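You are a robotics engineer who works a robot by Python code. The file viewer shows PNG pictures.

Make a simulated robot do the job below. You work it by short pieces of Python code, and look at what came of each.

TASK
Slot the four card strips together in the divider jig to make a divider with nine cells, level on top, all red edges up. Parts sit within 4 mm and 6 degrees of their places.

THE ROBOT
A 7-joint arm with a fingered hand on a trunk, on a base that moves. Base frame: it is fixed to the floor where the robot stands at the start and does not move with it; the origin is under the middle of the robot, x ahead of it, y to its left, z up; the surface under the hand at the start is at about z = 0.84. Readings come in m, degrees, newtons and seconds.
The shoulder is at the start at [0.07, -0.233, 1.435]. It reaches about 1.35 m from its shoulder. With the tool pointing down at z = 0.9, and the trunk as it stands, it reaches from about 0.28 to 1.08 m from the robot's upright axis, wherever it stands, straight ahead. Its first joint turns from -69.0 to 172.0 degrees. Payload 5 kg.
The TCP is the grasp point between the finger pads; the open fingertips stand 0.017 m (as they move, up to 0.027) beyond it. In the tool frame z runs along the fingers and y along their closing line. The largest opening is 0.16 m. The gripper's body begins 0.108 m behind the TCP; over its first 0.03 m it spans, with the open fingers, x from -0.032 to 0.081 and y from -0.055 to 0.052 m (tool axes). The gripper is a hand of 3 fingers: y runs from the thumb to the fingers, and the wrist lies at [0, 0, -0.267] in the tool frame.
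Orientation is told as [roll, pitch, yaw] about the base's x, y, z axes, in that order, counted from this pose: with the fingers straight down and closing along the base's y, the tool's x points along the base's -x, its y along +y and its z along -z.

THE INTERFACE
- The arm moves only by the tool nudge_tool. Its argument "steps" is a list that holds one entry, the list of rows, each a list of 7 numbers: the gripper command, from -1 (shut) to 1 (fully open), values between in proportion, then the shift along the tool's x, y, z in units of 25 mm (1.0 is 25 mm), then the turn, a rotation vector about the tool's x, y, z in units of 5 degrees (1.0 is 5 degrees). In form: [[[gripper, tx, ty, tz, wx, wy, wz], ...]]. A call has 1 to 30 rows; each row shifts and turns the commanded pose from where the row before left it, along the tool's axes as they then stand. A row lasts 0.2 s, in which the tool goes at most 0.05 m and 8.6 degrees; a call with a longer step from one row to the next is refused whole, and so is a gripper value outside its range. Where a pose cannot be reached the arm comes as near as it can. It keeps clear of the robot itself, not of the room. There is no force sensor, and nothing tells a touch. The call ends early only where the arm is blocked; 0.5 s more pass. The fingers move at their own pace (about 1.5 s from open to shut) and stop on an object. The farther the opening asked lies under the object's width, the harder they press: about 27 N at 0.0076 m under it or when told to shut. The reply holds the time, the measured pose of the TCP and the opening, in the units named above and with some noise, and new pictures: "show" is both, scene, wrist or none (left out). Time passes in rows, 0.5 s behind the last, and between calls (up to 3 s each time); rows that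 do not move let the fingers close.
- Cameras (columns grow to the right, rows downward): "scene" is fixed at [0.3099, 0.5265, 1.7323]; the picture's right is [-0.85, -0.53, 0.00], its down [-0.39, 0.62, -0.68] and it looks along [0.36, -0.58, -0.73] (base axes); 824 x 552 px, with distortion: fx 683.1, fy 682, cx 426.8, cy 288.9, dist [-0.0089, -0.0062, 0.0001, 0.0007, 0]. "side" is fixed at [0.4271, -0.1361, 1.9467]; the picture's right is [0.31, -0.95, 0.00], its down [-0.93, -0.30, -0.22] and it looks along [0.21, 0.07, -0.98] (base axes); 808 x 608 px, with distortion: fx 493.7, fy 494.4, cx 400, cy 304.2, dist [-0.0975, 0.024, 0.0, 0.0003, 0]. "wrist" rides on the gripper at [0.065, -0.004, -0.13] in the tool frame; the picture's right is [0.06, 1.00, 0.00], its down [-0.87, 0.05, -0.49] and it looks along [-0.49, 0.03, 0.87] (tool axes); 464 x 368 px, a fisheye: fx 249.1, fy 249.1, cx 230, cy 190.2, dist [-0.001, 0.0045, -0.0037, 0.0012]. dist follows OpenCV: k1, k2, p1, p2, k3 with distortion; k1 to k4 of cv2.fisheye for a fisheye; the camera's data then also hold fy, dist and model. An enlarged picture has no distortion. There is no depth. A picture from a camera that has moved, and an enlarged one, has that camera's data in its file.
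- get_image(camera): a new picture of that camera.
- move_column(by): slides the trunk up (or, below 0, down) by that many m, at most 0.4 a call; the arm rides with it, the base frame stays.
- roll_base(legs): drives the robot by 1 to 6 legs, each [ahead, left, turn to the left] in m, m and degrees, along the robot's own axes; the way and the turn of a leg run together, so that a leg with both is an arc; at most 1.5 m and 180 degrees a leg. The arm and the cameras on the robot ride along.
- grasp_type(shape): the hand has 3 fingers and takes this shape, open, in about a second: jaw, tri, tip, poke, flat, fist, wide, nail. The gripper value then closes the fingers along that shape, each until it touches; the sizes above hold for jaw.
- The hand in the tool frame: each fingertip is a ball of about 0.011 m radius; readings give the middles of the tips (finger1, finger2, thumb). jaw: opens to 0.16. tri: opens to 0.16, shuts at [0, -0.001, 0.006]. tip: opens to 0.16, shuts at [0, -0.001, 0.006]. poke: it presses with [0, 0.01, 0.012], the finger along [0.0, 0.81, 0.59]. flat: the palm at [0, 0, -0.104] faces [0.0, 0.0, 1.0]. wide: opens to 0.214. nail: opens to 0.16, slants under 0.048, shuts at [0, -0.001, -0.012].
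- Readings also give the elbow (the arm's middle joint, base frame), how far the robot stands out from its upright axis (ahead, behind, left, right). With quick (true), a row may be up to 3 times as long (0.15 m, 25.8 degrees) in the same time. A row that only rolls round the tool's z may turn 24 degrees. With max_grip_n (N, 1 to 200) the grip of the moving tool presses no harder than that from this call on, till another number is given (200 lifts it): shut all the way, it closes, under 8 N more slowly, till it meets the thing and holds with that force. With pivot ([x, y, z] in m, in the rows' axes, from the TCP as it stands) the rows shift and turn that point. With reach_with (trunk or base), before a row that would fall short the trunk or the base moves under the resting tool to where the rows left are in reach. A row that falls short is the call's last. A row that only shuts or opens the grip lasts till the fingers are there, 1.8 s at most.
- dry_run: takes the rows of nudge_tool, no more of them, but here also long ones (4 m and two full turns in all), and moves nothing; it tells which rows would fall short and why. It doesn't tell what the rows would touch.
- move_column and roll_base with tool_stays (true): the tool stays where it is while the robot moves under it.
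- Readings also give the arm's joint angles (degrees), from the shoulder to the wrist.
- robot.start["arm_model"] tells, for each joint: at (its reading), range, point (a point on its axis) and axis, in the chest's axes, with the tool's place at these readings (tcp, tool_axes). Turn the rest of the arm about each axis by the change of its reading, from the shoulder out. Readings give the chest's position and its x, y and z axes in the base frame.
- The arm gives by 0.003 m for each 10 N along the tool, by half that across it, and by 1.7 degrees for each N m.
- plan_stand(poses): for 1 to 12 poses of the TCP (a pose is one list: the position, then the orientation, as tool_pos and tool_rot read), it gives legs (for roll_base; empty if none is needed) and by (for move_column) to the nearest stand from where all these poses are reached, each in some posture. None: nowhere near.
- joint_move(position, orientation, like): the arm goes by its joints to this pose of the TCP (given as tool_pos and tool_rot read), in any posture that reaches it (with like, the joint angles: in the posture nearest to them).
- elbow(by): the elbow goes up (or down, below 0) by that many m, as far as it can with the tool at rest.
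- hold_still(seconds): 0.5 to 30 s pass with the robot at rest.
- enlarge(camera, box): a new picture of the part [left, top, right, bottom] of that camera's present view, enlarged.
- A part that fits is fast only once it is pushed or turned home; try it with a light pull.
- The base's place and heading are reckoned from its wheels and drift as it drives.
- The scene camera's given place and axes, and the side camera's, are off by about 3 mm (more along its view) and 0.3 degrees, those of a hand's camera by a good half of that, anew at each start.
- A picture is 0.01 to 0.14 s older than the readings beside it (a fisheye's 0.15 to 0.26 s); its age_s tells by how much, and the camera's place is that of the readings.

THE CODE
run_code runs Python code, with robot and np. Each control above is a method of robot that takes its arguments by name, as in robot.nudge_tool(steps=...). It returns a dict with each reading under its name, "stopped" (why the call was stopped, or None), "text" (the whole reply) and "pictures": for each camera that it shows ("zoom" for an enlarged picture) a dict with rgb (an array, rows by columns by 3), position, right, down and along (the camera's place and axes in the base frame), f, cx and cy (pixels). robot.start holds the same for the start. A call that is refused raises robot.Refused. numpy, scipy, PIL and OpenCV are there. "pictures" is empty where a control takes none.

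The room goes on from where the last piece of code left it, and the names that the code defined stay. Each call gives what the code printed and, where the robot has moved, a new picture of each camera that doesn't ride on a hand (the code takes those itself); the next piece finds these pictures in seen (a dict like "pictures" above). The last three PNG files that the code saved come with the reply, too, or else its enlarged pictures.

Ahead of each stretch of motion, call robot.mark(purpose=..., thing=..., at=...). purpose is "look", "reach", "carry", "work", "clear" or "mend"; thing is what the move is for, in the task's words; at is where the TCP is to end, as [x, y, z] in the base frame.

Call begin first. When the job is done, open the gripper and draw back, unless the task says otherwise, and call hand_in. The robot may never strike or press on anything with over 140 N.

Request:
begin()

```text
The code runs in /workdir/runs/start0.
t: 0.0
tool_pos: [0.6746, -0.1619, 1.1072]
tool_rot: [0.2, 0.0, 0.0]
width: 0.16
shape: jaw
fingertips: [[0.0149, 0.0896, 0.008], [-0.0146, 0.0896, 0.0078], [-0.0002, -0.092, 0.0048]]
joint angles: [100.5, 38.8, -99.6, 116.3, -83.8, 5.8, 77.2]
elbow: [0.5253, -0.5575, 1.5131]
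trunk travel left (down, up): [-0.825, 0.115]
robot x, y, heading: [-0.0011, 0.0021, -0.2]
stands out: [0.729, 0.28, 0.28, 0.646]
chest position: [0.0058, -0.006, 1.4341]
chest axes: [[1.0, 0.0, -0.0046], [0.0, 1.0, 0.0038], [0.0046, -0.0038, 1.0]]
at 0 s; pictures: scene, side
```

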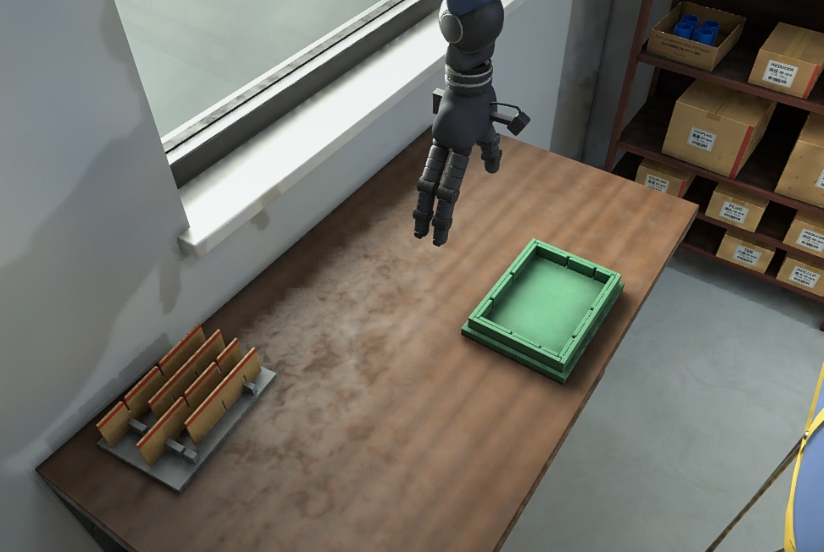

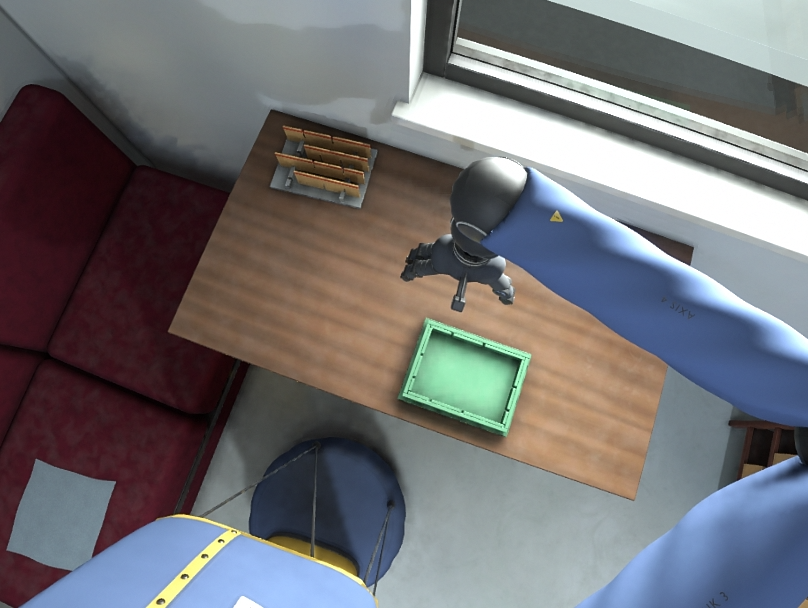

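```python
import numpy as np, cv2
from PIL import Image
print(robot.start.keys())
print(robot.start['arm_model'])
for k,v in robot.start['pictures'].items():
    print(k,{a:b for a,b in v.items() if a!='rgb'})
def save(p,n): Image.fromarray(p['rgb']).save(n)
Z={}
Z['s_rack']=robot.enlarge(camera='scene',box=[85,310,295,500])['pictures']['zoom']
Z['s_jig']=robot.enlarge(camera='scene',box=[450,225,640,395])['pictures']['zoom']
Z['d_rack']=robot.enlarge(camera='side',box=[260,110,390,220])['pictures']['zoom']
for k in Z: 
    save(Z[k],k+'.png'); print(k,Z[k]['rgb'].shape,{a:b for a,b in Z[k].items() if a!='rgb'})
```

```text
dict_keys(['stopped', 'text', 't', 'tool_pos', 'tool_rot', 'width', 'shape', 'fingertips', 'joint angles', 'elbow', 'trunk travel left (down, up)', 'robot x, y, heading', 'stands out', 'chest position', 'chest axes', 'pictures', 'arm_model'])
{'at': [100.55, 38.76, -99.58, 116.28, -83.84, 5.82, 77.17], 'range': [[-66.0, 170.0], [-23.0, 147.0], [-147.0, 147.0], [2.0, 144.0], [-84.0, 84.0], [-115.0, 115.0], [-172.0, 172.0]], 'point': [[0.0634, -0.1399, 0.0014], [0.0634, -0.2278, 0.0017], [0.1925, -0.3332, 0.0267], [0.5176, -0.5501, 0.0832], [0.6528, -0.1486, 0.0402], [0.6629, -0.1513, -0.0534], [0.6633, -0.1517, -0.1084]], 'axis': [[0.0, -1.0, 0.0038], [0.1875, -0.0037, -0.9823], [0.7659, -0.6255, 0.1486], [-0.0825, 0.1335, 0.9876], [0.9691, -0.2204, 0.1108], [0.2223, 0.975, -0.0045], [0.0082, -0.0065, -0.9999]], 'slides': [False, False, False, False, False, False, False], 'tcp': [0.665, -0.1531, -0.3201], 'tool_axes': [[-1.0, 0.0001, -0.0082], [0.0002, 1.0, -0.0065], [0.0082, -0.0065, -0.9999]]}
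scene {'position': array([0.3099, 0.5265, 1.7323]), 'right': array([-0.8488, -0.5286,  0.    ]), 'down': array([-0.3857,  0.6193, -0.6839]), 'along': array([ 0.3615, -0.5805, -0.7296]), 'f': 683.1, 'cx': 426.8, 'cy': 288.9, 'fy': 682.0, 'dist': array([-0.0089, -0.0062,  0.0001,  0.0007,  0.    ]), 'model': 'radial', 'age_s': 0.033}
wrist {'position': array([ 0.6093, -0.1663,  1.238 ]), 'right': array([-6.270e-02,  9.981e-01,  2.000e-04]), 'down': array([0.8701, 0.0546, 0.4899]), 'along': array([ 0.4889,  0.0309, -0.8717]), 'f': 249.1, 'cx': 230.0, 'cy': 190.2, 'fy': 249.1, 'dist': array([-0.001 ,  0.0045, -0.0037,  0.0012]), 'model': 'fisheye', 'age_s': 0.23}
side {'position': array([ 0.4271, -0.1361,  1.9467]), 'right': array([ 0.3097, -0.9508,  0.    ]), 'down': array([-0.9273, -0.302 , -0.2213]), 'along': array([ 0.2104,  0.0685, -0.9752]), 'f': 493.7, 'cx': 400.0, 'cy': 304.2, 'fy': 494.4, 'dist': array([-0.0975,  0.024 ,  0.    ,  0.0003,  0.    ]), 'model': 'radial', 'age_s': 0.031}
s_rack (549, 824, 3) {'position': array([0.3099, 0.5265, 1.7323]), 'right': array([-0.8488, -0.5286,  0.    ]), 'down': array([-0.3857,  0.6193, -0.6839]), 'along': array([ 0.3615, -0.5805, -0.7296]), 'f': 1962.1, 'cx': 1094.7, 'cy': -60.8, 'age_s': 0.033}
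s_jig (549, 824, 3) {'position': array([0.3099, 0.5265, 1.7323]), 'right': array([-0.8488, -0.5286,  0.    ]), 'down': array([-0.3857,  0.6193, -0.6839]), 'along': array([ 0.3615, -0.5805, -0.7296]), 'f': 2201.5, 'cx': 30.8, 'cy': 206.5, 'age_s': 0.033}
d_rack (609, 808, 3) {'position': array([ 0.4271, -0.1361,  1.9467]), 'right': array([ 0.3097, -0.9508,  0.    ]), 'down': array([-0.9273, -0.302 , -0.2213]), 'along': array([ 0.2104,  0.0685, -0.9752]), 'f': 2637.4, 'cx': 813.4, 'cy': 1059.6, 'age_s': 0.031}
at 0 s; pictures: s_rack.png, s_jig.png, d_rack.png
```

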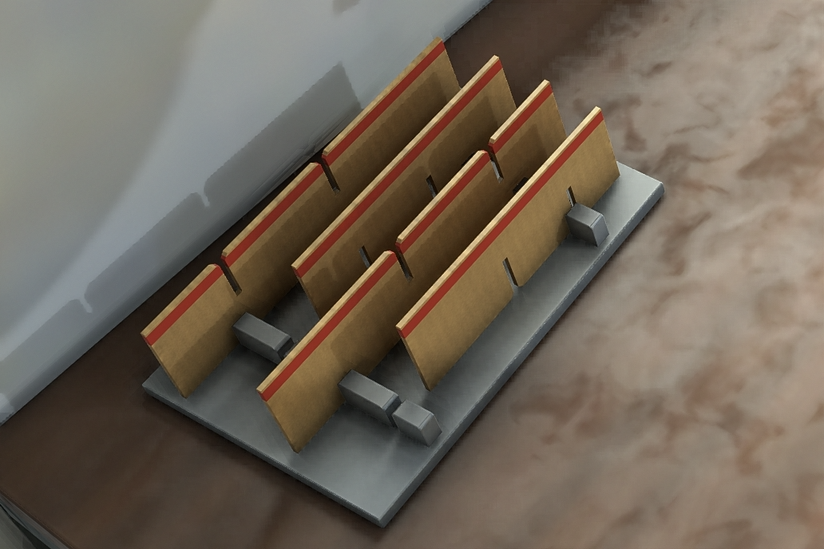

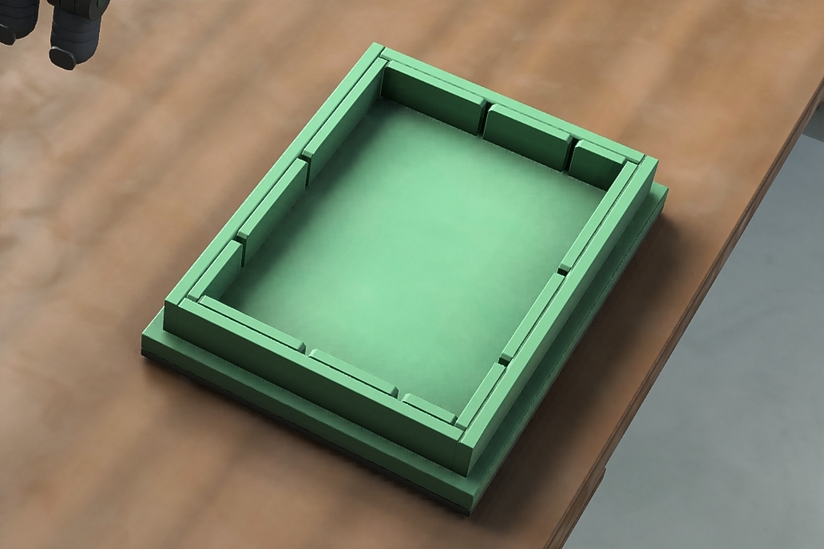

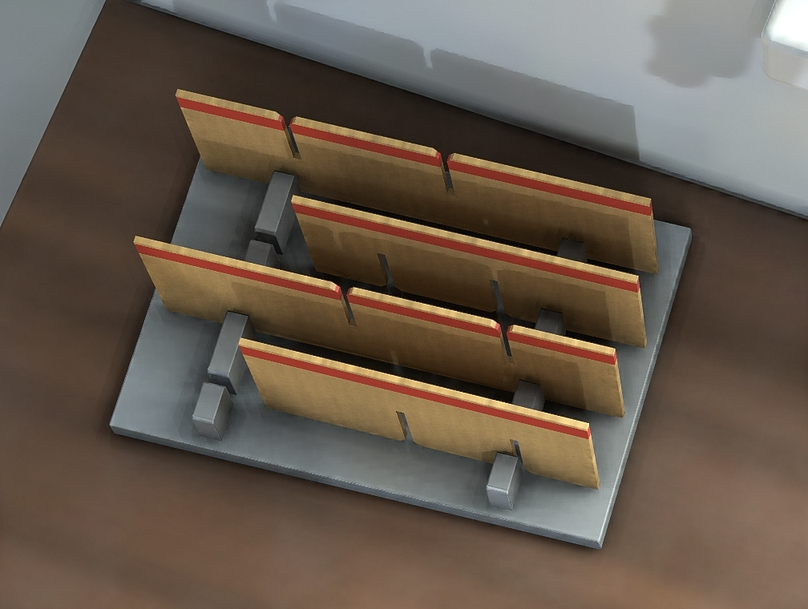

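```python
Z['d_jig']=robot.enlarge(camera='side',box=[385,310,545,445])['pictures']['zoom']
save(Z['d_jig'],'d_jig.png');print({a:b for a,b in Z['d_jig'].items() if a!='rgb'})
W0=robot.get_image(camera='wrist')['pictures']['wrist']
save(W0,'w0.png')
```

```text
{'position': array([ 0.4271, -0.1361,  1.9467]), 'right': array([ 0.3097, -0.9508,  0.    ]), 'down': array([-0.9273, -0.302 , -0.2213]), 'along': array([ 0.2104,  0.0685, -0.9752]), 'f': 2193.9, 'cx': 110.4, 'cy': -25.8, 'age_s': 0.031}
at 0 s; pictures: d_jig.png, w0.png
```

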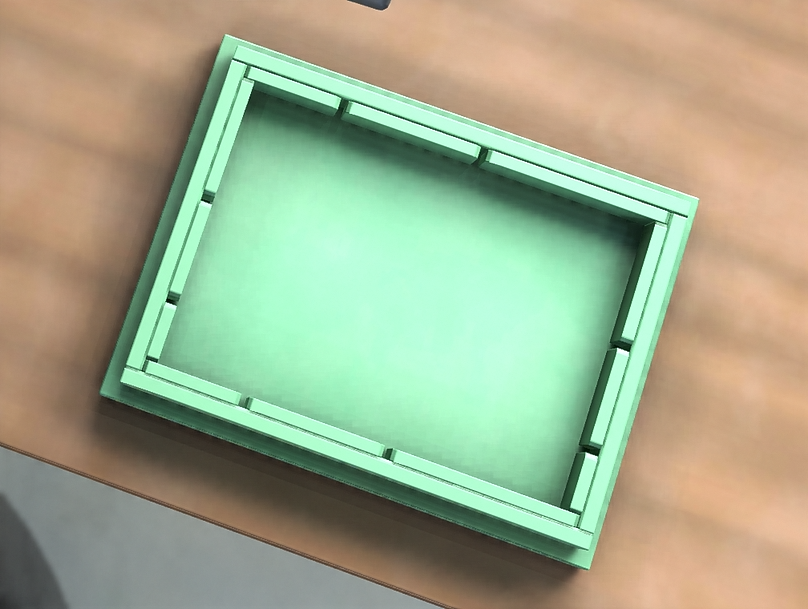

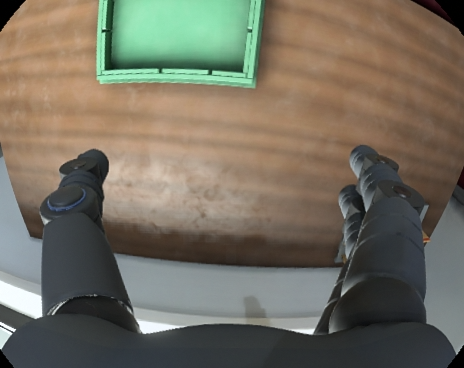

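```python
def ray(p,u,v):
    f=p['f'];fy=p.get('fy',f)
    if 'dist' in p:
        K=np.array([[f,0,p['cx']],[0,fy,p['cy']],[0,0,1.]])
        pt=np.array([[[u,v]]],float)
        if p['model']=='fisheye': x,y=cv2.fisheye.undistortPoints(pt,K,np.array(p['dist']))[0,0]
        else: x,y=cv2.undistortPoints(pt,K,np.array(p['dist']))[0,0]
    else: x,y=(u-p['cx'])/f,(v-p['cy'])/fy
    d=p['along']+x*p['right']+y*p['down']
    return np.array(p['position']),d/np.linalg.norm(d)
def proj(p,P):
    P=np.atleast_2d(P)-p['position']
    c=np.stack([P@p['right'],P@p['down'],P@p['along']],1)
    f=p['f'];fy=p.get('fy',f)
    if 'dist' in p:
        K=np.array([[f,0,p['cx']],[0,fy,p['cy']],[0,0,1.]])
        if p['model']=='fisheye': return cv2.fisheye.projectPoints(c[None],np.zeros(3),np.zeros(3),K,np.array(p['dist']))[0][0]
        return cv2.projectPoints(c,np.zeros(3),np.zeros(3),K,np.array(p['dist']))[0][:,0]
    return np.stack([p['cx']+f*c[:,0]/c[:,2],p['cy']+fy*c[:,1]/c[:,2]],1)
def tri(*obs):
    A=np.zeros((3,3));b=np.zeros(3);R=[]
    for p,u,v in obs:
        o,d=ray(p,u,v);M=np.eye(3)-np.outer(d,d);A+=M;b+=M@o;R.append((o,M))
    X=np.linalg.solve(A,b)
    return X,[round(1000*np.linalg.norm(M@(X-o)),1) for o,M in R]
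def onz(p,u,v,z):
    o,d=ray(p,u,v);return o+d*(z-o[2])/d[2]
np.set_printoptions(precision=4,suppress=True)
for n,a,b in [('FR',(376,43),(688,203)),('NR',(658,160),(589,548)),('NL',(472,447),(122,381)),('FL',(164,301),(237,45)),
  ('baseNL',(473,497),(100,396)),('baseFL',(141,335),(225,35)),('baseNR',(668,187),(588,569)),
  ('gF1',(240,239),(345,102)),('gF2',(305,157),(484,151)),('gR1',(487,103),(622,346)),('gR2',(574,138),(589,451)),('gN2',(563,271),(388,457)),('gN1',(504,362),(245,405)),('gL2',(397,393),(172,301)),('gL1',(306,350),(207,198))]:
    print(n,*tri((Z['s_jig'],*a),(Z['d_jig'],*b)))
for n,a,b in [('A+',(142,333),(177,92)),('A-',(441,39),(651,200)),('B+',(293,266),(293,198)),('B-',(497,56),(638,277)),('C+',(258,390),(135,238)),('C-',(547,81),(615,350)),('D+',(397,326),(240,341)),('D-',(598,107),(589,424)),
  ('Abot+',(186,398),(202,165)),('Cbot+',(297,452),(166,311)),('Dbot+',(429,390),(267,406)),('Dbot-',(620,175),(598,488)),('plate',(383,515),(110,427)),('plate2',(663,184),(601,543))]:
    print(n,*tri((Z['s_rack'],*a),(Z['d_rack'],*b)))
```

```text
FR [ 0.6343 -0.3644  0.8797] [np.float64(1.5), np.float64(1.5)]
NR [ 0.4631 -0.3614  0.8789] [np.float64(0.7), np.float64(0.7)]
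NL [ 0.4685 -0.1284  0.8809] [np.float64(0.6), np.float64(0.6)]
FL [ 0.6414 -0.1322  0.8789] [np.float64(1.3), np.float64(1.3)]
baseNL [ 0.4598 -0.1201  0.856 ] [np.float64(0.1), np.float64(0.1)]
baseFL [ 0.6495 -0.1247  0.8542] [np.float64(1.2), np.float64(1.2)]
baseNR [ 0.4546 -0.3683  0.8561] [np.float64(0.3), np.float64(0.3)]
gF1 [ 0.63   -0.1915  0.8777] [np.float64(2.1), np.float64(2.1)]
gF2 [ 0.6281 -0.2632  0.8779] [np.float64(1.8), np.float64(1.8)]
gR1 [ 0.5589 -0.3512  0.881 ] [np.float64(0.3), np.float64(0.3)]
gR2 [ 0.5065 -0.3487  0.8834] [np.float64(0.0), np.float64(0.0)]
gN2 [ 0.4748 -0.2594  0.8787] [np.float64(0.2), np.float64(0.2)]
gN1 [ 0.4767 -0.1877  0.8781] [np.float64(0.1), np.float64(0.1)]
gL2 [ 0.5127 -0.1395  0.8809] [np.float64(0.0), np.float64(0.0)]
gL1 [ 0.5645 -0.1408  0.88  ] [np.float64(1.0), np.float64(1.0)]
A+ [0.9767 0.3372 0.9073] [np.float64(3.4), np.float64(3.4)]
A- [0.9924 0.1225 0.9037] [np.float64(4.4), np.float64(4.4)]
B+ [0.9446 0.271  0.9063] [np.float64(3.4), np.float64(3.4)]
B- [0.9556 0.1158 0.9051] [np.float64(3.7), np.float64(3.7)]
C+ [0.9048 0.3291 0.9071] [np.float64(3.5), np.float64(3.5)]
C- [0.9202 0.1143 0.9047] [np.float64(3.5), np.float64(3.5)]
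D+ [0.8738 0.2687 0.9072] [np.float64(2.8), np.float64(2.8)]
D- [0.8839 0.1136 0.9053] [np.float64(3.3), np.float64(3.3)]
Abot+ [0.9741 0.3381 0.8504] [np.float64(4.6), np.float64(4.6)]
Cbot+ [0.9025 0.3289 0.8488] [np.float64(2.9), np.float64(2.9)]
Dbot+ [0.8728 0.2688 0.8479] [np.float64(3.1), np.float64(3.1)]
Dbot- [0.882  0.1139 0.846 ] [np.float64(3.3), np.float64(3.3)]
plate [0.84   0.331  0.8514] [np.float64(3.1), np.float64(3.1)]
plate2 [0.8588 0.1047 0.8433] [np.float64(2.9), np.float64(2.9)]
at 0 s; pictures: none, as the robot has not moved
```

```python
S0=robot.start['pictures']['scene'];D0=robot.start['pictures']['side']
Z['s_hand']=robot.enlarge(camera='scene',box=[380,60,560,260])['pictures']['zoom']
Z['d_hand']=robot.enlarge(camera='side',box=[390,210,530,320])['pictures']['zoom']
save(Z['s_hand'],'s_hand.png');save(Z['d_hand'],'d_hand.png')
for n,a,b in [('tableFL',(36,468),(272,110)),('tableNR',(698,205),(634,498)),('sillcorner',(196,245),(393,113)),('sillwall',(179,236),(398,102))]:
    print(n,*tri((S0,*a),(D0,*b)))
for n,b,z in [('tNL',(168,331),.838),('tFR',(693,247),.838),('tFL',(272,110),.838),('tNR',(634,498),.838),('sofa front',(245,365),.45),('sofa front',(190,500),.45),('sofa foot',(250,368),0.05),('base L',(250,500),.25),('base F',(335,437),.25),('base R',(406,510),.25)]:
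    print(n,onz(D0,*b,z))
for yaw in (94,-86):
  print(robot.plan_stand(poses=[[0.985,0.23,0.89,0,0,yaw],[0.985,0.23,1.0,0,0,yaw],[0.56,-0.245,0.89,0,0,yaw-5],[0.51,-0.245,0.89,0,0,-yaw],[0.55,-0.26,0.89,0,0,0]])['text'])
```

```text
tableFL [1.0515 0.416  0.8349] [np.float64(3.2), np.float64(3.2)]
tableNR [ 0.411  -0.6815  0.8327] [np.float64(1.2), np.float64(1.2)]
sillcorner [1.0129 0.0701 1.0241] [np.float64(5.3), np.float64(5.3)]
sillwall [1.0454 0.0697 1.0245] [np.float64(2.2), np.float64(2.2)]
tNL [0.4386 0.4349 0.838 ]
tFR [ 1.0251 -0.6964  0.838 ]
tFL [1.0532 0.4164 0.838 ]
tNR [ 0.4122 -0.6787  0.838 ]
sofa front [0.4222 0.3607 0.45  ]
sofa front [-0.0016  0.3736  0.45  ]
sofa foot [0.4163 0.4706 0.05  ]
base L [0.0092 0.2495 0.25  ]
base F [0.2927 0.0491 0.25  ]
base R [ 0.144  -0.2489  0.25  ]
legs: [[0.15, 0.15, 0.0]]
by: 0.0
legs: [[0.15, 0.15, 0.0]]
by: 0.0
at 0 s; pictures: scene, side, s_hand.png, d_hand.png
```

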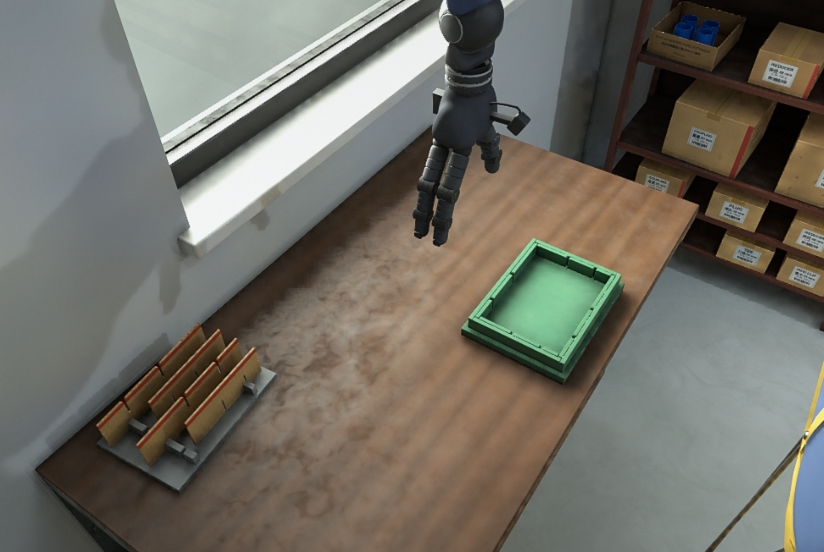

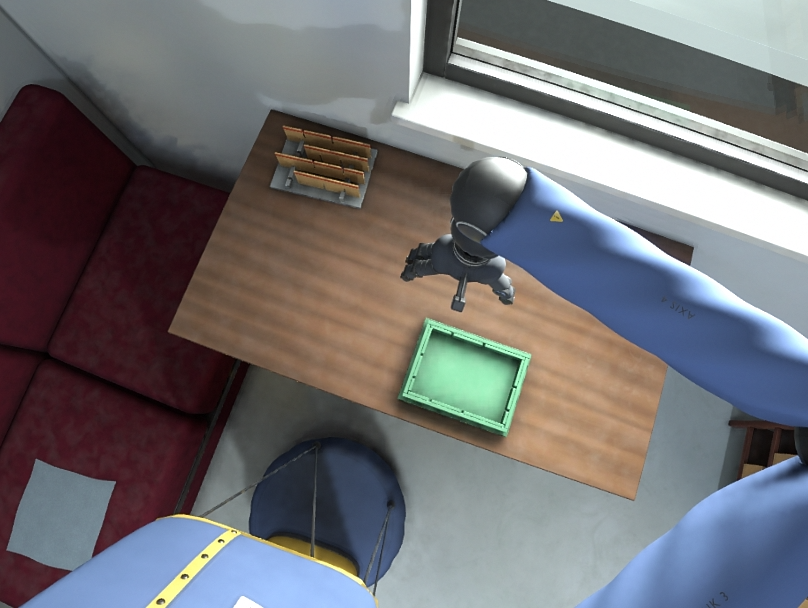

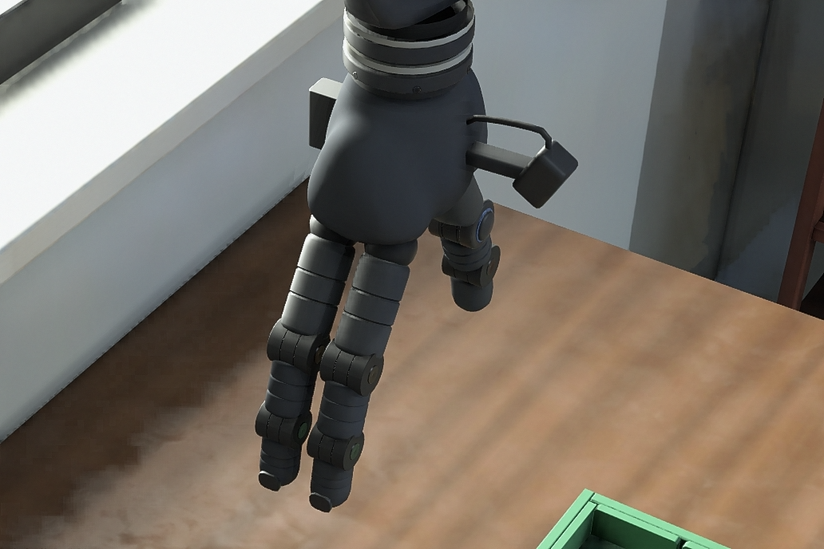

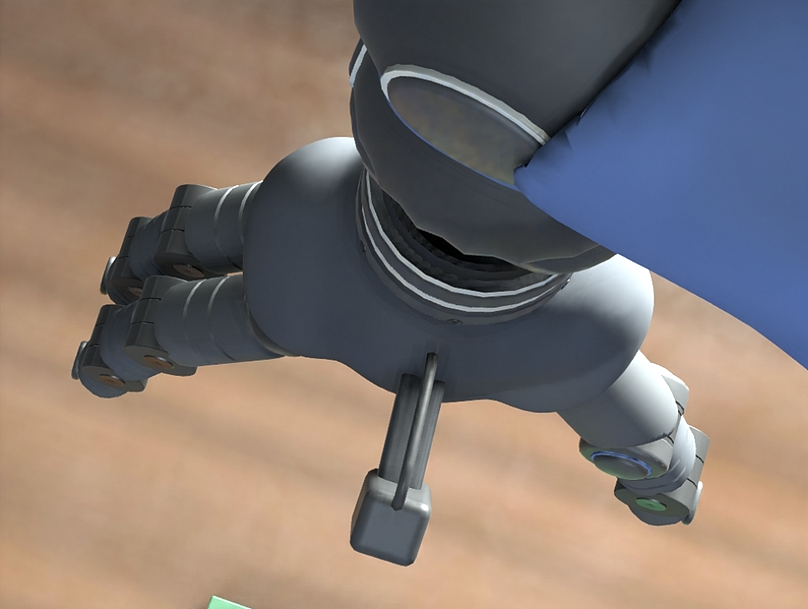

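```python
def zoom(cam,box,name=None):
    p=robot.enlarge(camera=cam,box=[int(round(b)) for b in box])['pictures']['zoom']
    if name: Z[name]=p; save(p,name+'.png')
    return p
zoom('side',[270,118,335,167],'d_r1')
zoom('side',[320,150,385,199],'d_r2')
zoom('scene',[90,370,220,470],'s_r1')
for k in ['d_r1','d_r2','s_r1']: print(Z[k]['f'])
```

```text
5837.7
5981.8
3724.2
at 0 s; pictures: d_r1.png, d_r2.png, s_r1.png
```

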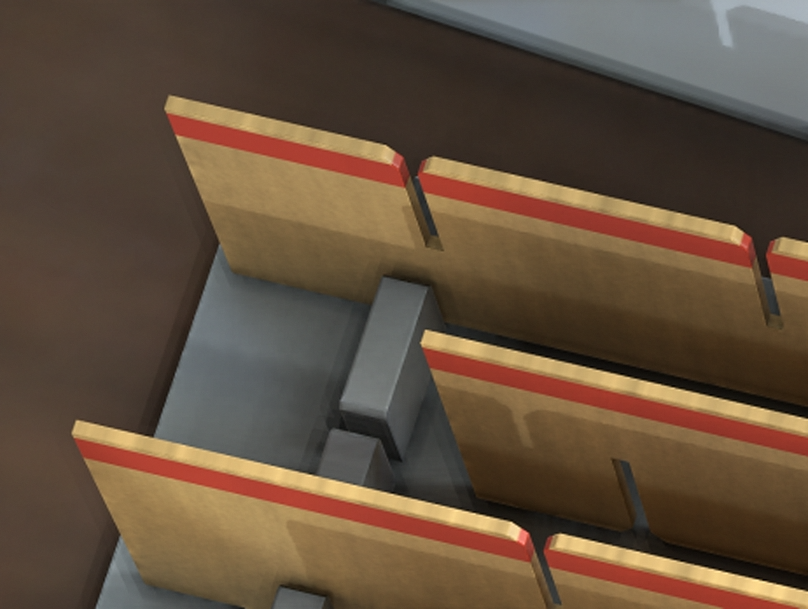

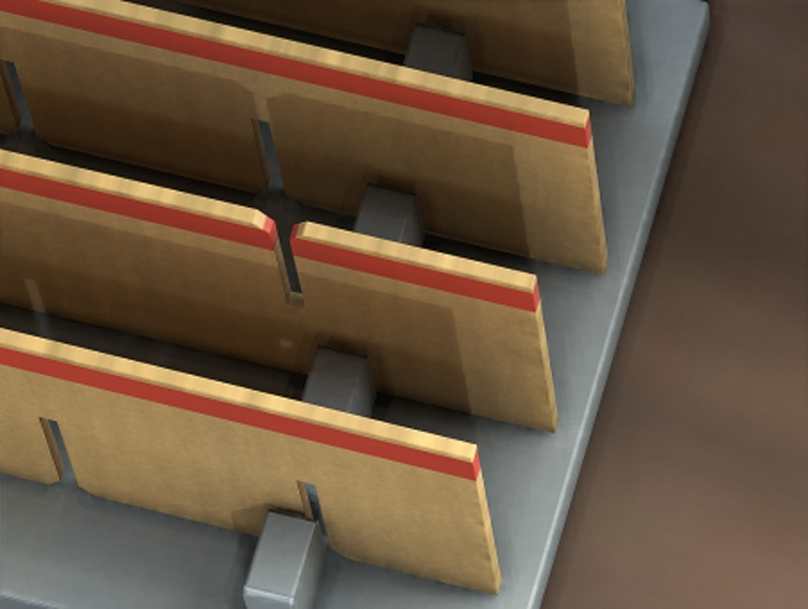

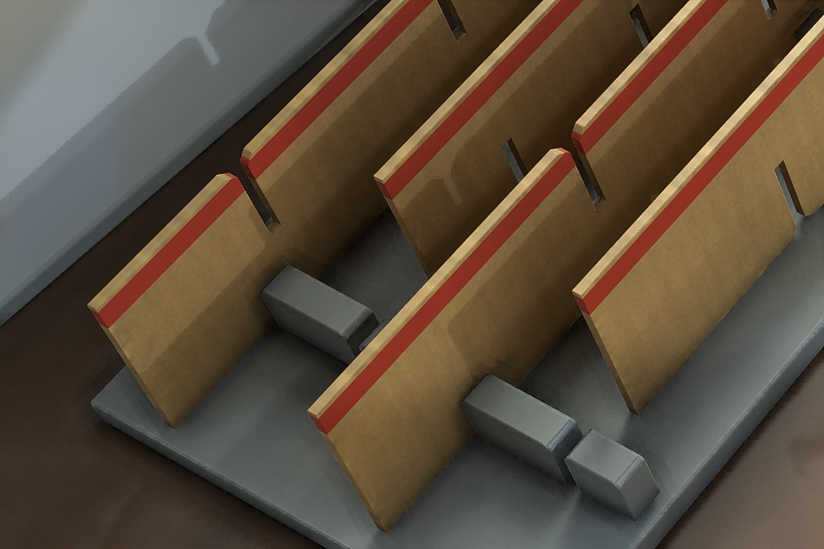

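```python
zoom('side',[393,350,463,403],'d_j1')
zoom('side',[470,380,540,433],'d_j2')
zoom('scene',[500,228,630,315],'s_j1')
```

```text
at 0 s; pictures: d_j1.png, d_j2.png, s_j1.png
```

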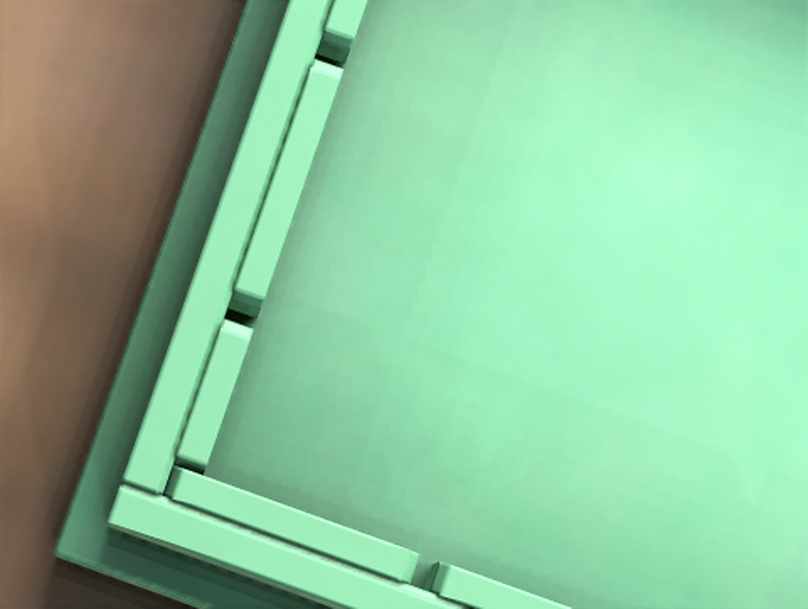

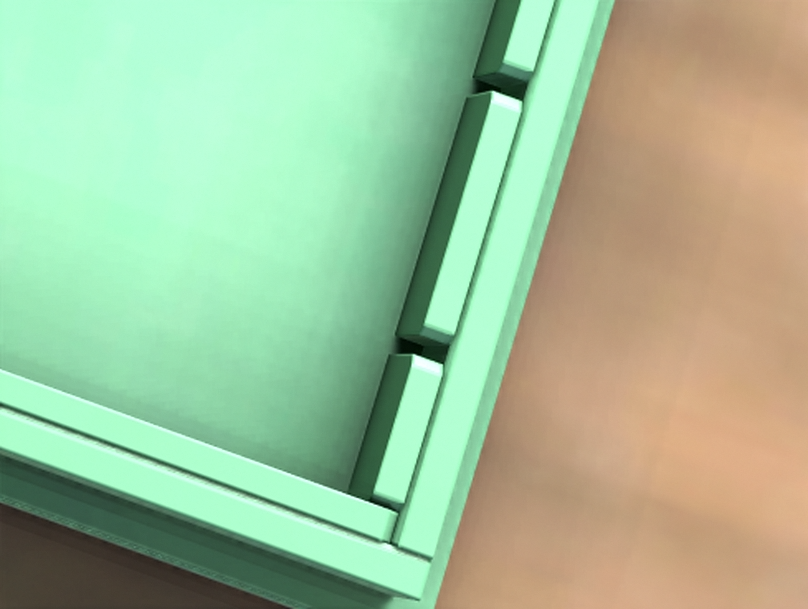

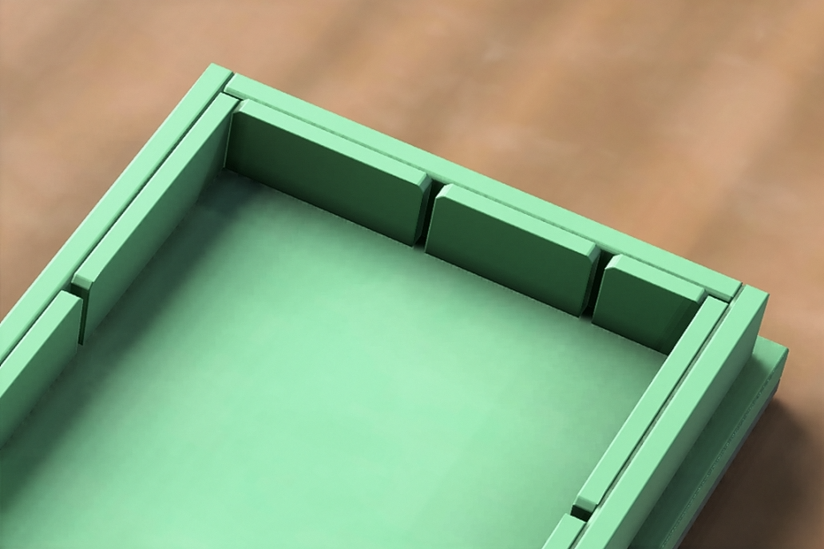

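```python
zoom('side',[415,313,495,373],'d_j3')
zoom('scene',[455,298,585,385],'s_j2')
zoom('scene',[165,318,295,405],'s_r2')
```

```text
at 0 s; pictures: d_j3.png, s_j2.png, s_r2.png
```

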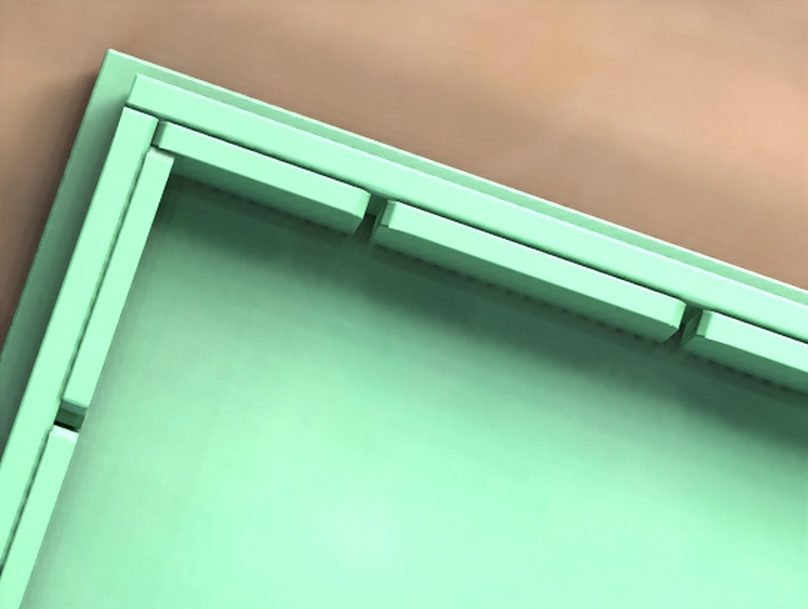

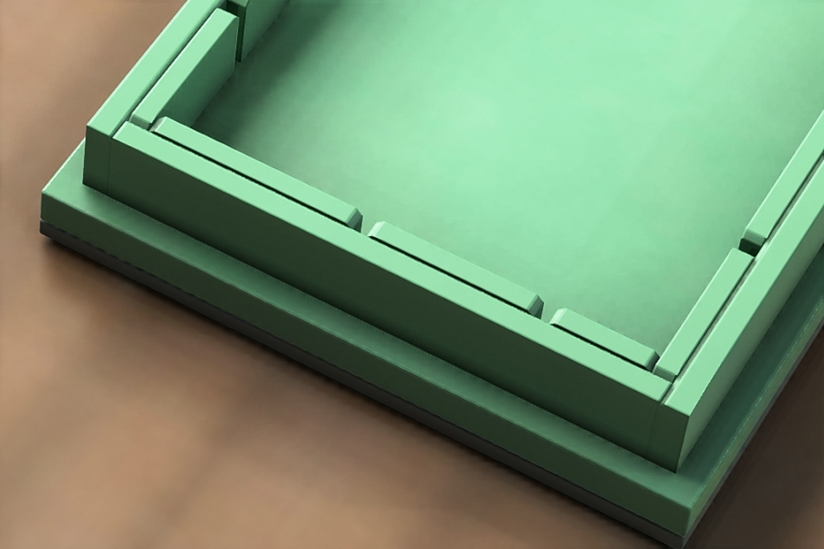

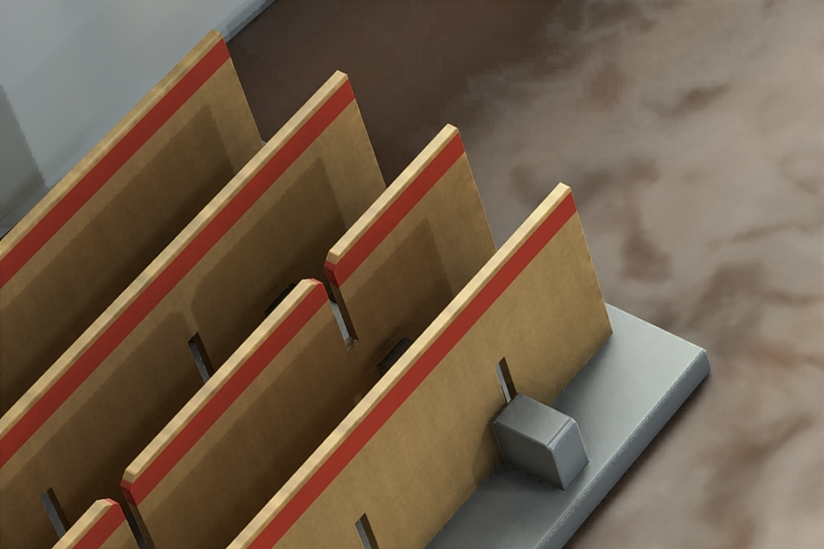

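```python
r=robot.enlarge(camera='wrist',box=[88,0,190,90]); print(r['text']); Z['w_j1']=r['pictures']['zoom']; save(Z['w_j1'],'w_j1.png')
zoom('wrist',[170,0,272,95],'w_j2')
zoom('side',[470,335,540,388],'d_j4')
for k in ['w_j1','w_j2']: print(k,Z[k]['rgb'].shape,{a:b for a,b in Z[k].items() if a!='rgb'})
print({a:b for a,b in W0.items() if a!='rgb'})
```

```text
2.68 times; it has an f, cx and cy of its own
w_j1 (464, 464, 3) {'position': array([ 0.6093, -0.1663,  1.238 ]), 'right': array([-0.0627,  0.9981,  0.0002]), 'down': array([0.8701, 0.0546, 0.4899]), 'along': array([ 0.4889,  0.0309, -0.8717]), 'f': 666.7, 'cx': 568.9, 'cy': 750.1, 'age_s': 0.23}
w_j2 (464, 464, 3) {'position': array([ 0.6093, -0.1663,  1.238 ]), 'right': array([-0.0627,  0.9981,  0.0002]), 'down': array([0.8701, 0.0546, 0.4899]), 'along': array([ 0.4889,  0.0309, -0.8717]), 'f': 800.2, 'cx': 270.1, 'cy': 785.8, 'age_s': 0.23}
{'position': array([ 0.6093, -0.1663,  1.238 ]), 'right': array([-0.0627,  0.9981,  0.0002]), 'down': array([0.8701, 0.0546, 0.4899]), 'along': array([ 0.4889,  0.0309, -0.8717]), 'f': 249.1, 'cx': 230.0, 'cy': 190.2, 'fy': 249.1, 'dist': array([-0.001 ,  0.0045, -0.0037,  0.0012]), 'model': 'fisheye', 'age_s': 0.23}
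at 0 s; pictures: w_j1.png, w_j2.png, d_j4.png
```

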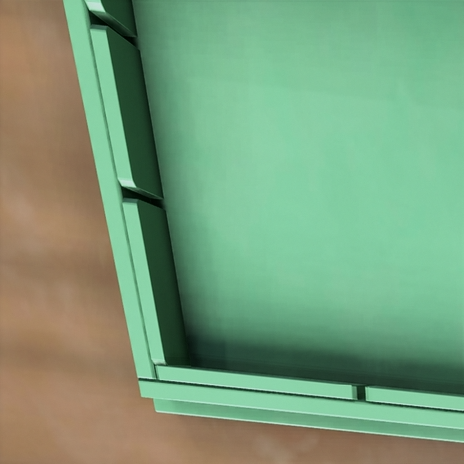

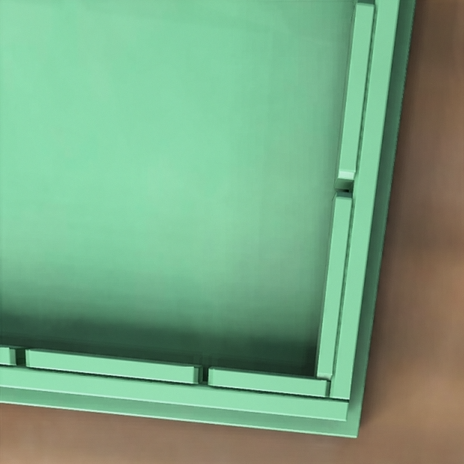

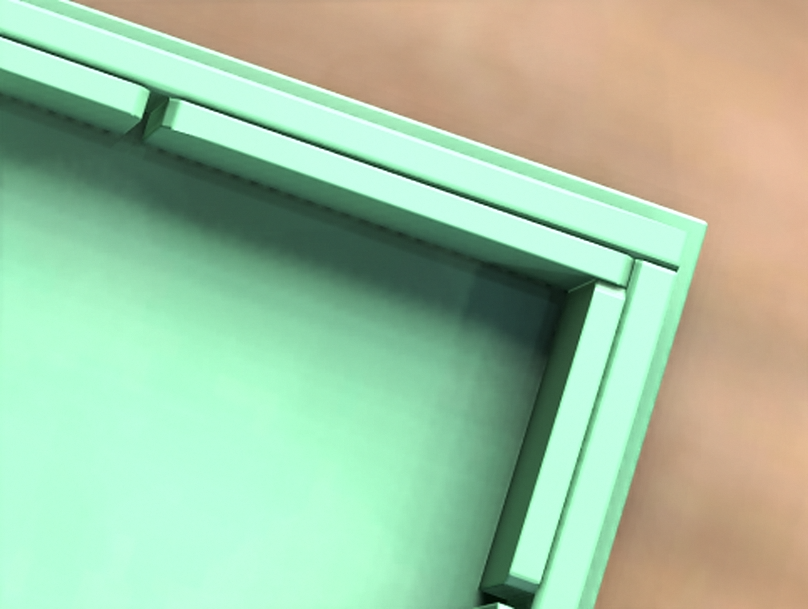

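```python
from scipy.optimize import least_squares
from scipy.spatial.transform import Rotation as Rot
def Rz(a): return Rot.from_euler('z',a,degrees=True).as_matrix()
def camcorr(p,c):
    # c: shift (m) and rotation (rad) in the camera's own axes
    A=np.stack([p['right'],p['down'],p['along']],1)
    U,_,Vt=np.linalg.svd(A);A=U@Vt
    B=A@Rot.from_rotvec(c[3:]).as_matrix()
    q=dict(p);q['position']=p['position']+A@c[:3];q['right'],q['down'],q['along']=B.T
    return q
P0=dict(jx=.552,jy=-.2465,jyaw=-1.4,zt=.879,zf=.855,hu=.086,hv=.116,tw=.008,tl=.006,gn=-.0385,gf=.0135,gl=.057,gr=-.015,bm=.008,
        Ll=.215,Ls=.155,H=.06,zb=.847,sd=.03)
for s,(x,y) in dict(A=(.9845,.23),B=(.95,.1935),C=(.9125,.2217),D=(.879,.191)).items():
    P0.update({s+'x':x,s+'y':y,s+'yaw':4.,s+'lean':0.})
for c in 'sdw':
    for i in range(6): P0[c+str(i)]=0.
TH=.003
def J(m,u,v,z): return np.array([m['jx'],m['jy'],0])+Rz(m['jyaw'])@np.array([u,v,z])
def S(m,s,n,l,h): return np.array([m[s+'x'],m[s+'y'],m['zb']])+Rz(m[s+'yaw'])@np.array([n+h*np.radians(m[s+'lean']),l,h])
def pts(m):
    hu,hv,zt,zf,bm=m['hu'],m['hv'],m['zt'],m['zf'],m['bm'];iu=hu-m['tw']-m['tl'];iv=hv-m['tw']-m['tl']
    o={}
    for n,a,b in [('FL',1,1),('NL',-1,1),('NR',-1,-1),('FR',1,-1)]:
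        o[n]=J(m,a*hu,b*hv,zt);o['b'+n]=J(m,a*(hu+bm),b*(hv+bm),zf);o['o'+n]=J(m,a*hu,b*hv,zf);o['i'+n]=J(m,a*iu,b*iv,zf)
    for pre,z,e in (('g',zt,0),('f',zf,0),('h',zt,m['tl'])):
        o[pre+'Lf']=J(m,m['gf'],iv+e,z);o[pre+'Ln']=J(m,m['gn'],iv+e,z);o[pre+'Rf']=J(m,m['gf'],-iv-e,z);o[pre+'Rn']=J(m,m['gn'],-iv-e,z)
        o[pre+'Fl']=J(m,iu+e,m['gl'],z);o[pre+'Fr']=J(m,iu+e,m['gr'],z);o[pre+'Nl']=J(m,-iu-e,m['gl'],z);o[pre+'Nr']=J(m,-iu-e,m['gr'],z)
    sl=dict(A=(m['gl'],m['gr']),C=(-m['gr'],-m['gl']),B=(-m['gn'],-m['gf']),D=(m['gf'],m['gn']))
    for s in 'ABCD':
        L=m['Ll'] if s in 'AC' else m['Ls']
        for n,g in (('+',1),('-',-1)):
            o[s+n]=S(m,s,0,g*L/2,m['H']);o[s+n+'b']=S(m,s,0,g*L/2,0)
        for i in (0,1): o[s+str(i+1)]=S(m,s,-TH/2,sl[s][i],m['H']-m['sd'] if s in 'AC' else m['sd'])
    return o
OBS=[('FL','d_j3',134,75),('FL','s_j2',87,125),('FL','w_j2',346,420),('NL','d_j1',108,524),('NL','s_j2',689,416),('NR','d_j2',420,598),('NR','s_j1',769,294),
('FR','d_j4',687,230),('FR','s_j1',212,63),('FR','w_j1',141,397),
('bFL','d_j3',108,49),('bFL','s_j2',42,193),('bFL','w_j2',358,437),('bNL','d_j1',55,555),('bNL','s_j2',690,509),('bNR','s_j1',789,349),('bFR','d_j4',707,222),('bFR','w_j1',156,412),
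('oFL','s_j2',83,185),('oNL','s_j2',676,472),('iFR','s_j1',225,168),('iFR','d_j4',567,292),('iFR','w_j1',187,364),
('gLf','d_j3',81,421.5),('gLf','d_j1',346.5,55),('gLf','s_j2',368.5,214),('gLf','w_j2',337.5,184),('gLn','d_j1',256.5,315),('gLn','s_j2',551.5,301.5),
('gRf','d_j2',497,78),('gRn','d_j2',417,345),('fRf','s_j1',418,249),('fRn','s_j1',586,320),('fRf','w_j1',163,204),('fRn','w_j1',135,41),
('hFl','d_j3',380,196),('hFr','d_j3',696,307),('hFr','d_j4',163,94),('hNl','d_j1',423,588),('gNl','d_j1',429,559),('hFl','w_j2',203,384),('hFr','w_j2',20,366),('hFr','w_j1',361,401),
('A+','d_r1',166.5,103),('A+','s_r1',92,308),('A-','s_r2',217,33),('A-','d_rack',651,201),('B+','d_r1',423,337),('B+','s_r1',379,179),('B-','d_r2',589,117),('B-','s_r2',342,73),
('C+','d_r1',74,428),('C+','s_r1',313,414),('C-','d_r2',535,282),('C-','s_r2',453,126),('D+','s_r1',577,294),('D+','d_rack',240,342),('D-','d_r2',475,453),('D-','s_r2',565,185),
('A+b','d_r1',232,273),('A+b','s_r1',174,429),('C+b','d_r1',143,584),('C+b','s_r1',386,531),('D+b','s_r1',637,415),('D+b','d_rack',267,406),('D-b','d_r2',500,595),('D-b','s_r2',612,334),('C-b','d_r2',556,433),('B-b','d_r2',606,274),('A-b','d_r2',634,106),
('A1','d_r1',434,249),('A1','s_r1',275,229),('A2','d_r1',775,328),('A2','s_r1',461,37),('C1','s_r1',600,204),('C2','d_r2',294,305),('C2','s_r2',352,343),
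('B1','d_r1',621,460),('B1','s_r1',507,141),('B1','s_r2',47,491),('B2','d_r2',261,121),('B2','s_r2',193,336),('D1','d_r2',48,419),('D1','s_r1',779,165),('D1','s_r2',361,517),('D2','d_r2',306,483),('D2','s_r2',501,361)]
keys=list(P0)
def cc(m,c): return np.array([m[c+str(i)] for i in range(6)])
SIG=dict(s=[.002,.002,.005,.0035,.0035,.0035],d=[.002,.002,.005,.0035,.0035,.0035],w=[.0012,.0012,.0025,.002,.002,.002])
def res(x,verbose=False):
    m=dict(zip(keys,x));o=pts(m);r=[];cams={}
    for n,im,u,v in OBS:
        if im not in cams: cams[im]=camcorr(Z[im],cc(m,im[0]))
        e=proj(cams[im],o[n])[0]-[u,v];r+=list(e/1.5)
        if verbose and np.hypot(*e)>2: print(n,im,e)
    for c in 'sdw': r+=list(cc(m,c)/SIG[c])
    r+=[(m[s+'lean'])/3 for s in 'ABCD']
    return np.array(r)
sol=least_squares(res,[P0[k] for k in keys],x_scale=[1 if ('yaw' in k or 'lean' in k) else .01 for k in keys],loss='soft_l1')
M=dict(zip(keys,sol.x));res(sol.x,True)
sd=np.sqrt(np.diag(np.linalg.inv(sol.jac.T@sol.jac)))
print(', '.join(f'{k}={M[k]:.4f}({s:.4f})' for k,s in zip(keys,sd)))
```

```text
FL d_j3 [ 1.7738 -1.3144]
FR d_j4 [-0.056   2.7002]
bFL s_j2 [ 0.2873 -2.4191]
bNL d_j1 [-1.0927 -1.9843]
bFR w_j1 [-2.0669 -0.5258]
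iFR w_j1 [2.6895 2.6336]
gLn d_j1 [-0.1236  3.925 ]
gRn d_j2 [ 1.4816 -1.8995]
hFr d_j4 [-1.974  -0.5025]
hNl d_j1 [-2.5834  0.3606]
A- s_r2 [-1.0856 -2.0257]
B+ s_r1 [-1.7423 -1.1492]
D+b s_r1 [-0.7547 -2.1008]
D-b d_r2 [-0.6464 -2.4533]
D-b s_r2 [-0.0683 -4.1758]
C-b d_r2 [-0.3935 -2.6698]
B-b d_r2 [ 0.3556 -4.5122]
A-b d_r2 [-1.4526 -1.7575]
A1 d_r1 [0.5445 2.857 ]
A1 s_r1 [2.7317 0.128 ]
A2 d_r1 [0.0975 2.3972]
A2 s_r1 [2.714  0.8631]
C1 s_r1 [2.0608 1.0295]
C2 d_r2 [1.0184 2.9478]
C2 s_r2 [2.3675 3.0082]
D1 d_r2 [-0.8846  2.226 ]
D1 s_r2 [0.1129 2.2598]
D2 d_r2 [-0.0377  2.1587]
jx=0.5496(0.0019), jy=-0.2468(0.0015), jyaw=-1.5457(0.1105), zt=0.8831(0.0035), zf=0.8593(0.0037), hu=0.0864(0.0005), hv=0.1163(0.0007), tw=0.0080(0.0002), tl=0.0057(0.0002), gn=-0.0419(0.0003), gf=0.0103(0.0002), gl=0.0577(0.0004), gr=-0.0141(0.0002), bm=0.0080(0.0002), Ll=0.2158(0.0013), Ls=0.1558(0.0010), H=0.0591(0.0007), zb=0.8484(0.0039), sd=0.0301(0.0005), Ax=0.9824(0.0033), Ay=0.2289(0.0026), Ayaw=3.7746(0.1672), Alean=1.3368(0.5079), Bx=0.9486(0.0032), By=0.1923(0.0024), Byaw=3.5758(0.1882), Blean=0.4882(0.6616), Cx=0.9102(0.0030), Cy=0.2205(0.0025), Cyaw=3.7562(0.1511), Clean=1.2058(0.4619), Dx=0.8767(0.0028), Dy=0.1900(0.0024), Dyaw=3.1172(0.1875), Dlean=1.0279(0.4469), s0=0.0005(0.0017), s1=-0.0007(0.0019), s2=-0.0062(0.0051), s3=0.0018(0.0015), s4=-0.0000(0.0016), s5=0.0036(0.0019), d0=-0.0002(0.0016), d1=0.0013(0.0020), d2=0.0018(0.0044), d3=-0.0015(0.0020), d4=0.0004(0.0016), d5=0.0009(0.0020), w0=0.0001(0.0011), w1=0.0004(0.0012), w2=0.0022(0.0028), w3=-0.0023(0.0032), w4=0.0009(0.0021), w5=-0.0001(0.0018)
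at 0 s; pictures: none, as the robot has not moved
```

```python
R0=np.diag([-1.,1,-1])
def Rt(rpy): return Rot.from_euler('xyz',rpy,degrees=True).as_matrix()@R0
def rpy_of(R): return Rot.from_matrix(R@R0.T).as_euler('xyz',degrees=True)
def rows_for(p,R,poses,grips):
    rows=[]
    for (q,Q),g in zip(poses,grips):
        t=R.T@(q-p)/.025; w=np.degrees(Rot.from_matrix(R.T@Q).as_rotvec())/5
        rows.append([float(g),*map(float,t),*map(float,w)]);p,R=q,Q
    return rows
AM=robot.start['arm_model']
def fk(q):
    T=np.eye(4);el=None
    for i in range(7):
        a=np.array(AM['axis'][i]);a=a/np.linalg.norm(a);c=np.array(AM['point'][i])
        if i==3: el=(T@np.r_[c,1])[:3]
        Ri=Rot.from_rotvec(a*np.radians(q[i]-AM['at'][i])).as_matrix()
        Ti=np.eye(4);Ti[:3,:3]=Ri;Ti[:3,3]=c-Ri@c;T=T@Ti
    return (T@np.r_[AM['tcp'],1])[:3],T[:3,:3]@np.array(AM['tool_axes']).T,el
lo,hi=np.array(AM['range']).T
def ik(p,R,h,q0,dz=0,xy=(0,0)):
    c=np.array([xy[0],xy[1],1.434+dz]);pc=Rz(-h)@(np.array(p)-c);Rc=Rz(-h)@R
    def f(q):
        a,B,_=fk(q);return np.r_[(a-pc)*1000,np.degrees(Rot.from_matrix(Rc.T@B).as_rotvec())*5,(q-q0)*.005]
    s=least_squares(f,np.clip(q0,lo+.1,hi-.1),bounds=(lo,hi))
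    return s.x,np.linalg.norm(s.fun[:6]),Rz(h)@fk(s.x)[2]+c
for h in (20,28,35,45):
    print('heading',h)
    for n,p,y in [('C',(.91,.21,.9),-86),('Aup',(.983,.24,1.0),94),('A',(.983,.24,.9),94),('jigL',(.56,-.235,.91),88.5),('jigLn',(.508,-.235,.95),88.5),('jigS',(.55,-.26,.91),-1.5)]:
        q,e,el=ik(p,Rt([0,0,y]),h,np.array(AM['at']))
        print(' ',n,q.round(0),round(e,2),el.round(2))
```

```text
heading 20
  C [ 81.  19. -97.  61. -78.  -2. 148.] 0.0 [ 0.69 -0.14  1.35]
  Aup [ 102.    5. -141.   55.  -52.   37.  -17.] 0.0 [ 0.67 -0.03  1.53]
  A [  95.    3. -145.   50.  -45.   37.  -14.] 0.0 [ 0.67 -0.01  1.46]
  jigL [  87.   75. -114.  132.  -70.  -18.  -14.] 0.0 [ 0.49 -0.63  1.41]
  jigLn [  88.   77. -111.  141.  -75.  -17.   -7.] 0.0 [ 0.47 -0.64  1.42]
  jigS [  86.   78. -113.  133.  -70.  -18.   73.] 0.0 [ 0.46 -0.65  1.41]
heading 28
  C [ 81.  30. -96.  69. -77.  -3. 153.] 0.0 [ 0.72 -0.16  1.36]
  Aup [ 102.   19. -134.   61.  -59.   29.  -20.] 0.0 [ 0.71 -0.06  1.53]
  A [  96.   16. -138.   57.  -51.   28.  -17.] 0.0 [ 0.71 -0.03  1.47]
  jigL [  86.   86. -114.  135.  -70.  -19.  -15.] 0.0 [ 0.49 -0.63  1.42]
  jigLn [  88.   89. -112.  143.  -75.  -19.   -8.] 0.0 [ 0.47 -0.64  1.42]
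  jigS [  86.   89. -114.  135.  -69.  -20.   72.] 0.0 [ 0.46 -0.65  1.42]
heading 35
  C [ 81.  40. -96.  75. -76.  -3. 156.] 0.0 [ 0.74 -0.17  1.36]
  Aup [ 102.   30. -129.   67.  -63.   23.  -21.] 0.0 [ 0.73 -0.08  1.52]
  A [  96.   28. -134.   63.  -54.   23.  -19.] 0.0 [ 0.74 -0.05  1.47]
  jigL [  85.   96. -115.  137.  -68.  -20.  -17.] 0.0 [ 0.48 -0.63  1.42]
  jigLn [-44. 139. -32. 144.  -2. -20. -13.] 4.85 [ 0.65 -0.29  1.71]
  jigS [  85.  100. -115.  137.  -68.  -21.   69.] 0.0 [ 0.45 -0.64  1.43]
heading 45
  C [ 81.  54. -98.  82. -74.  -3. 159.] 0.0 [ 0.76 -0.17  1.38]
  Aup [ 102.   46. -125.   73.  -67.   16.  -22.] 0.0 [ 0.76 -0.1   1.5 ]
  A [  96.   44. -130.   70.  -58.   16.  -19.] 0.0 [ 0.77 -0.07  1.46]
  jigL [  84.  111. -116.  138.  -66.  -21.  -21.] 0.0 [ 0.47 -0.62  1.44]
  jigLn [-32. 129. -51. 144.  -0. -20. -20.] 12.54 [ 0.66 -0.3   1.71]
  jigS [  84.  115. -117.  138.  -66.  -21.   65.] 0.0 [ 0.43 -0.63  1.44]
at 0 s; pictures: none, as the robot has not moved
```

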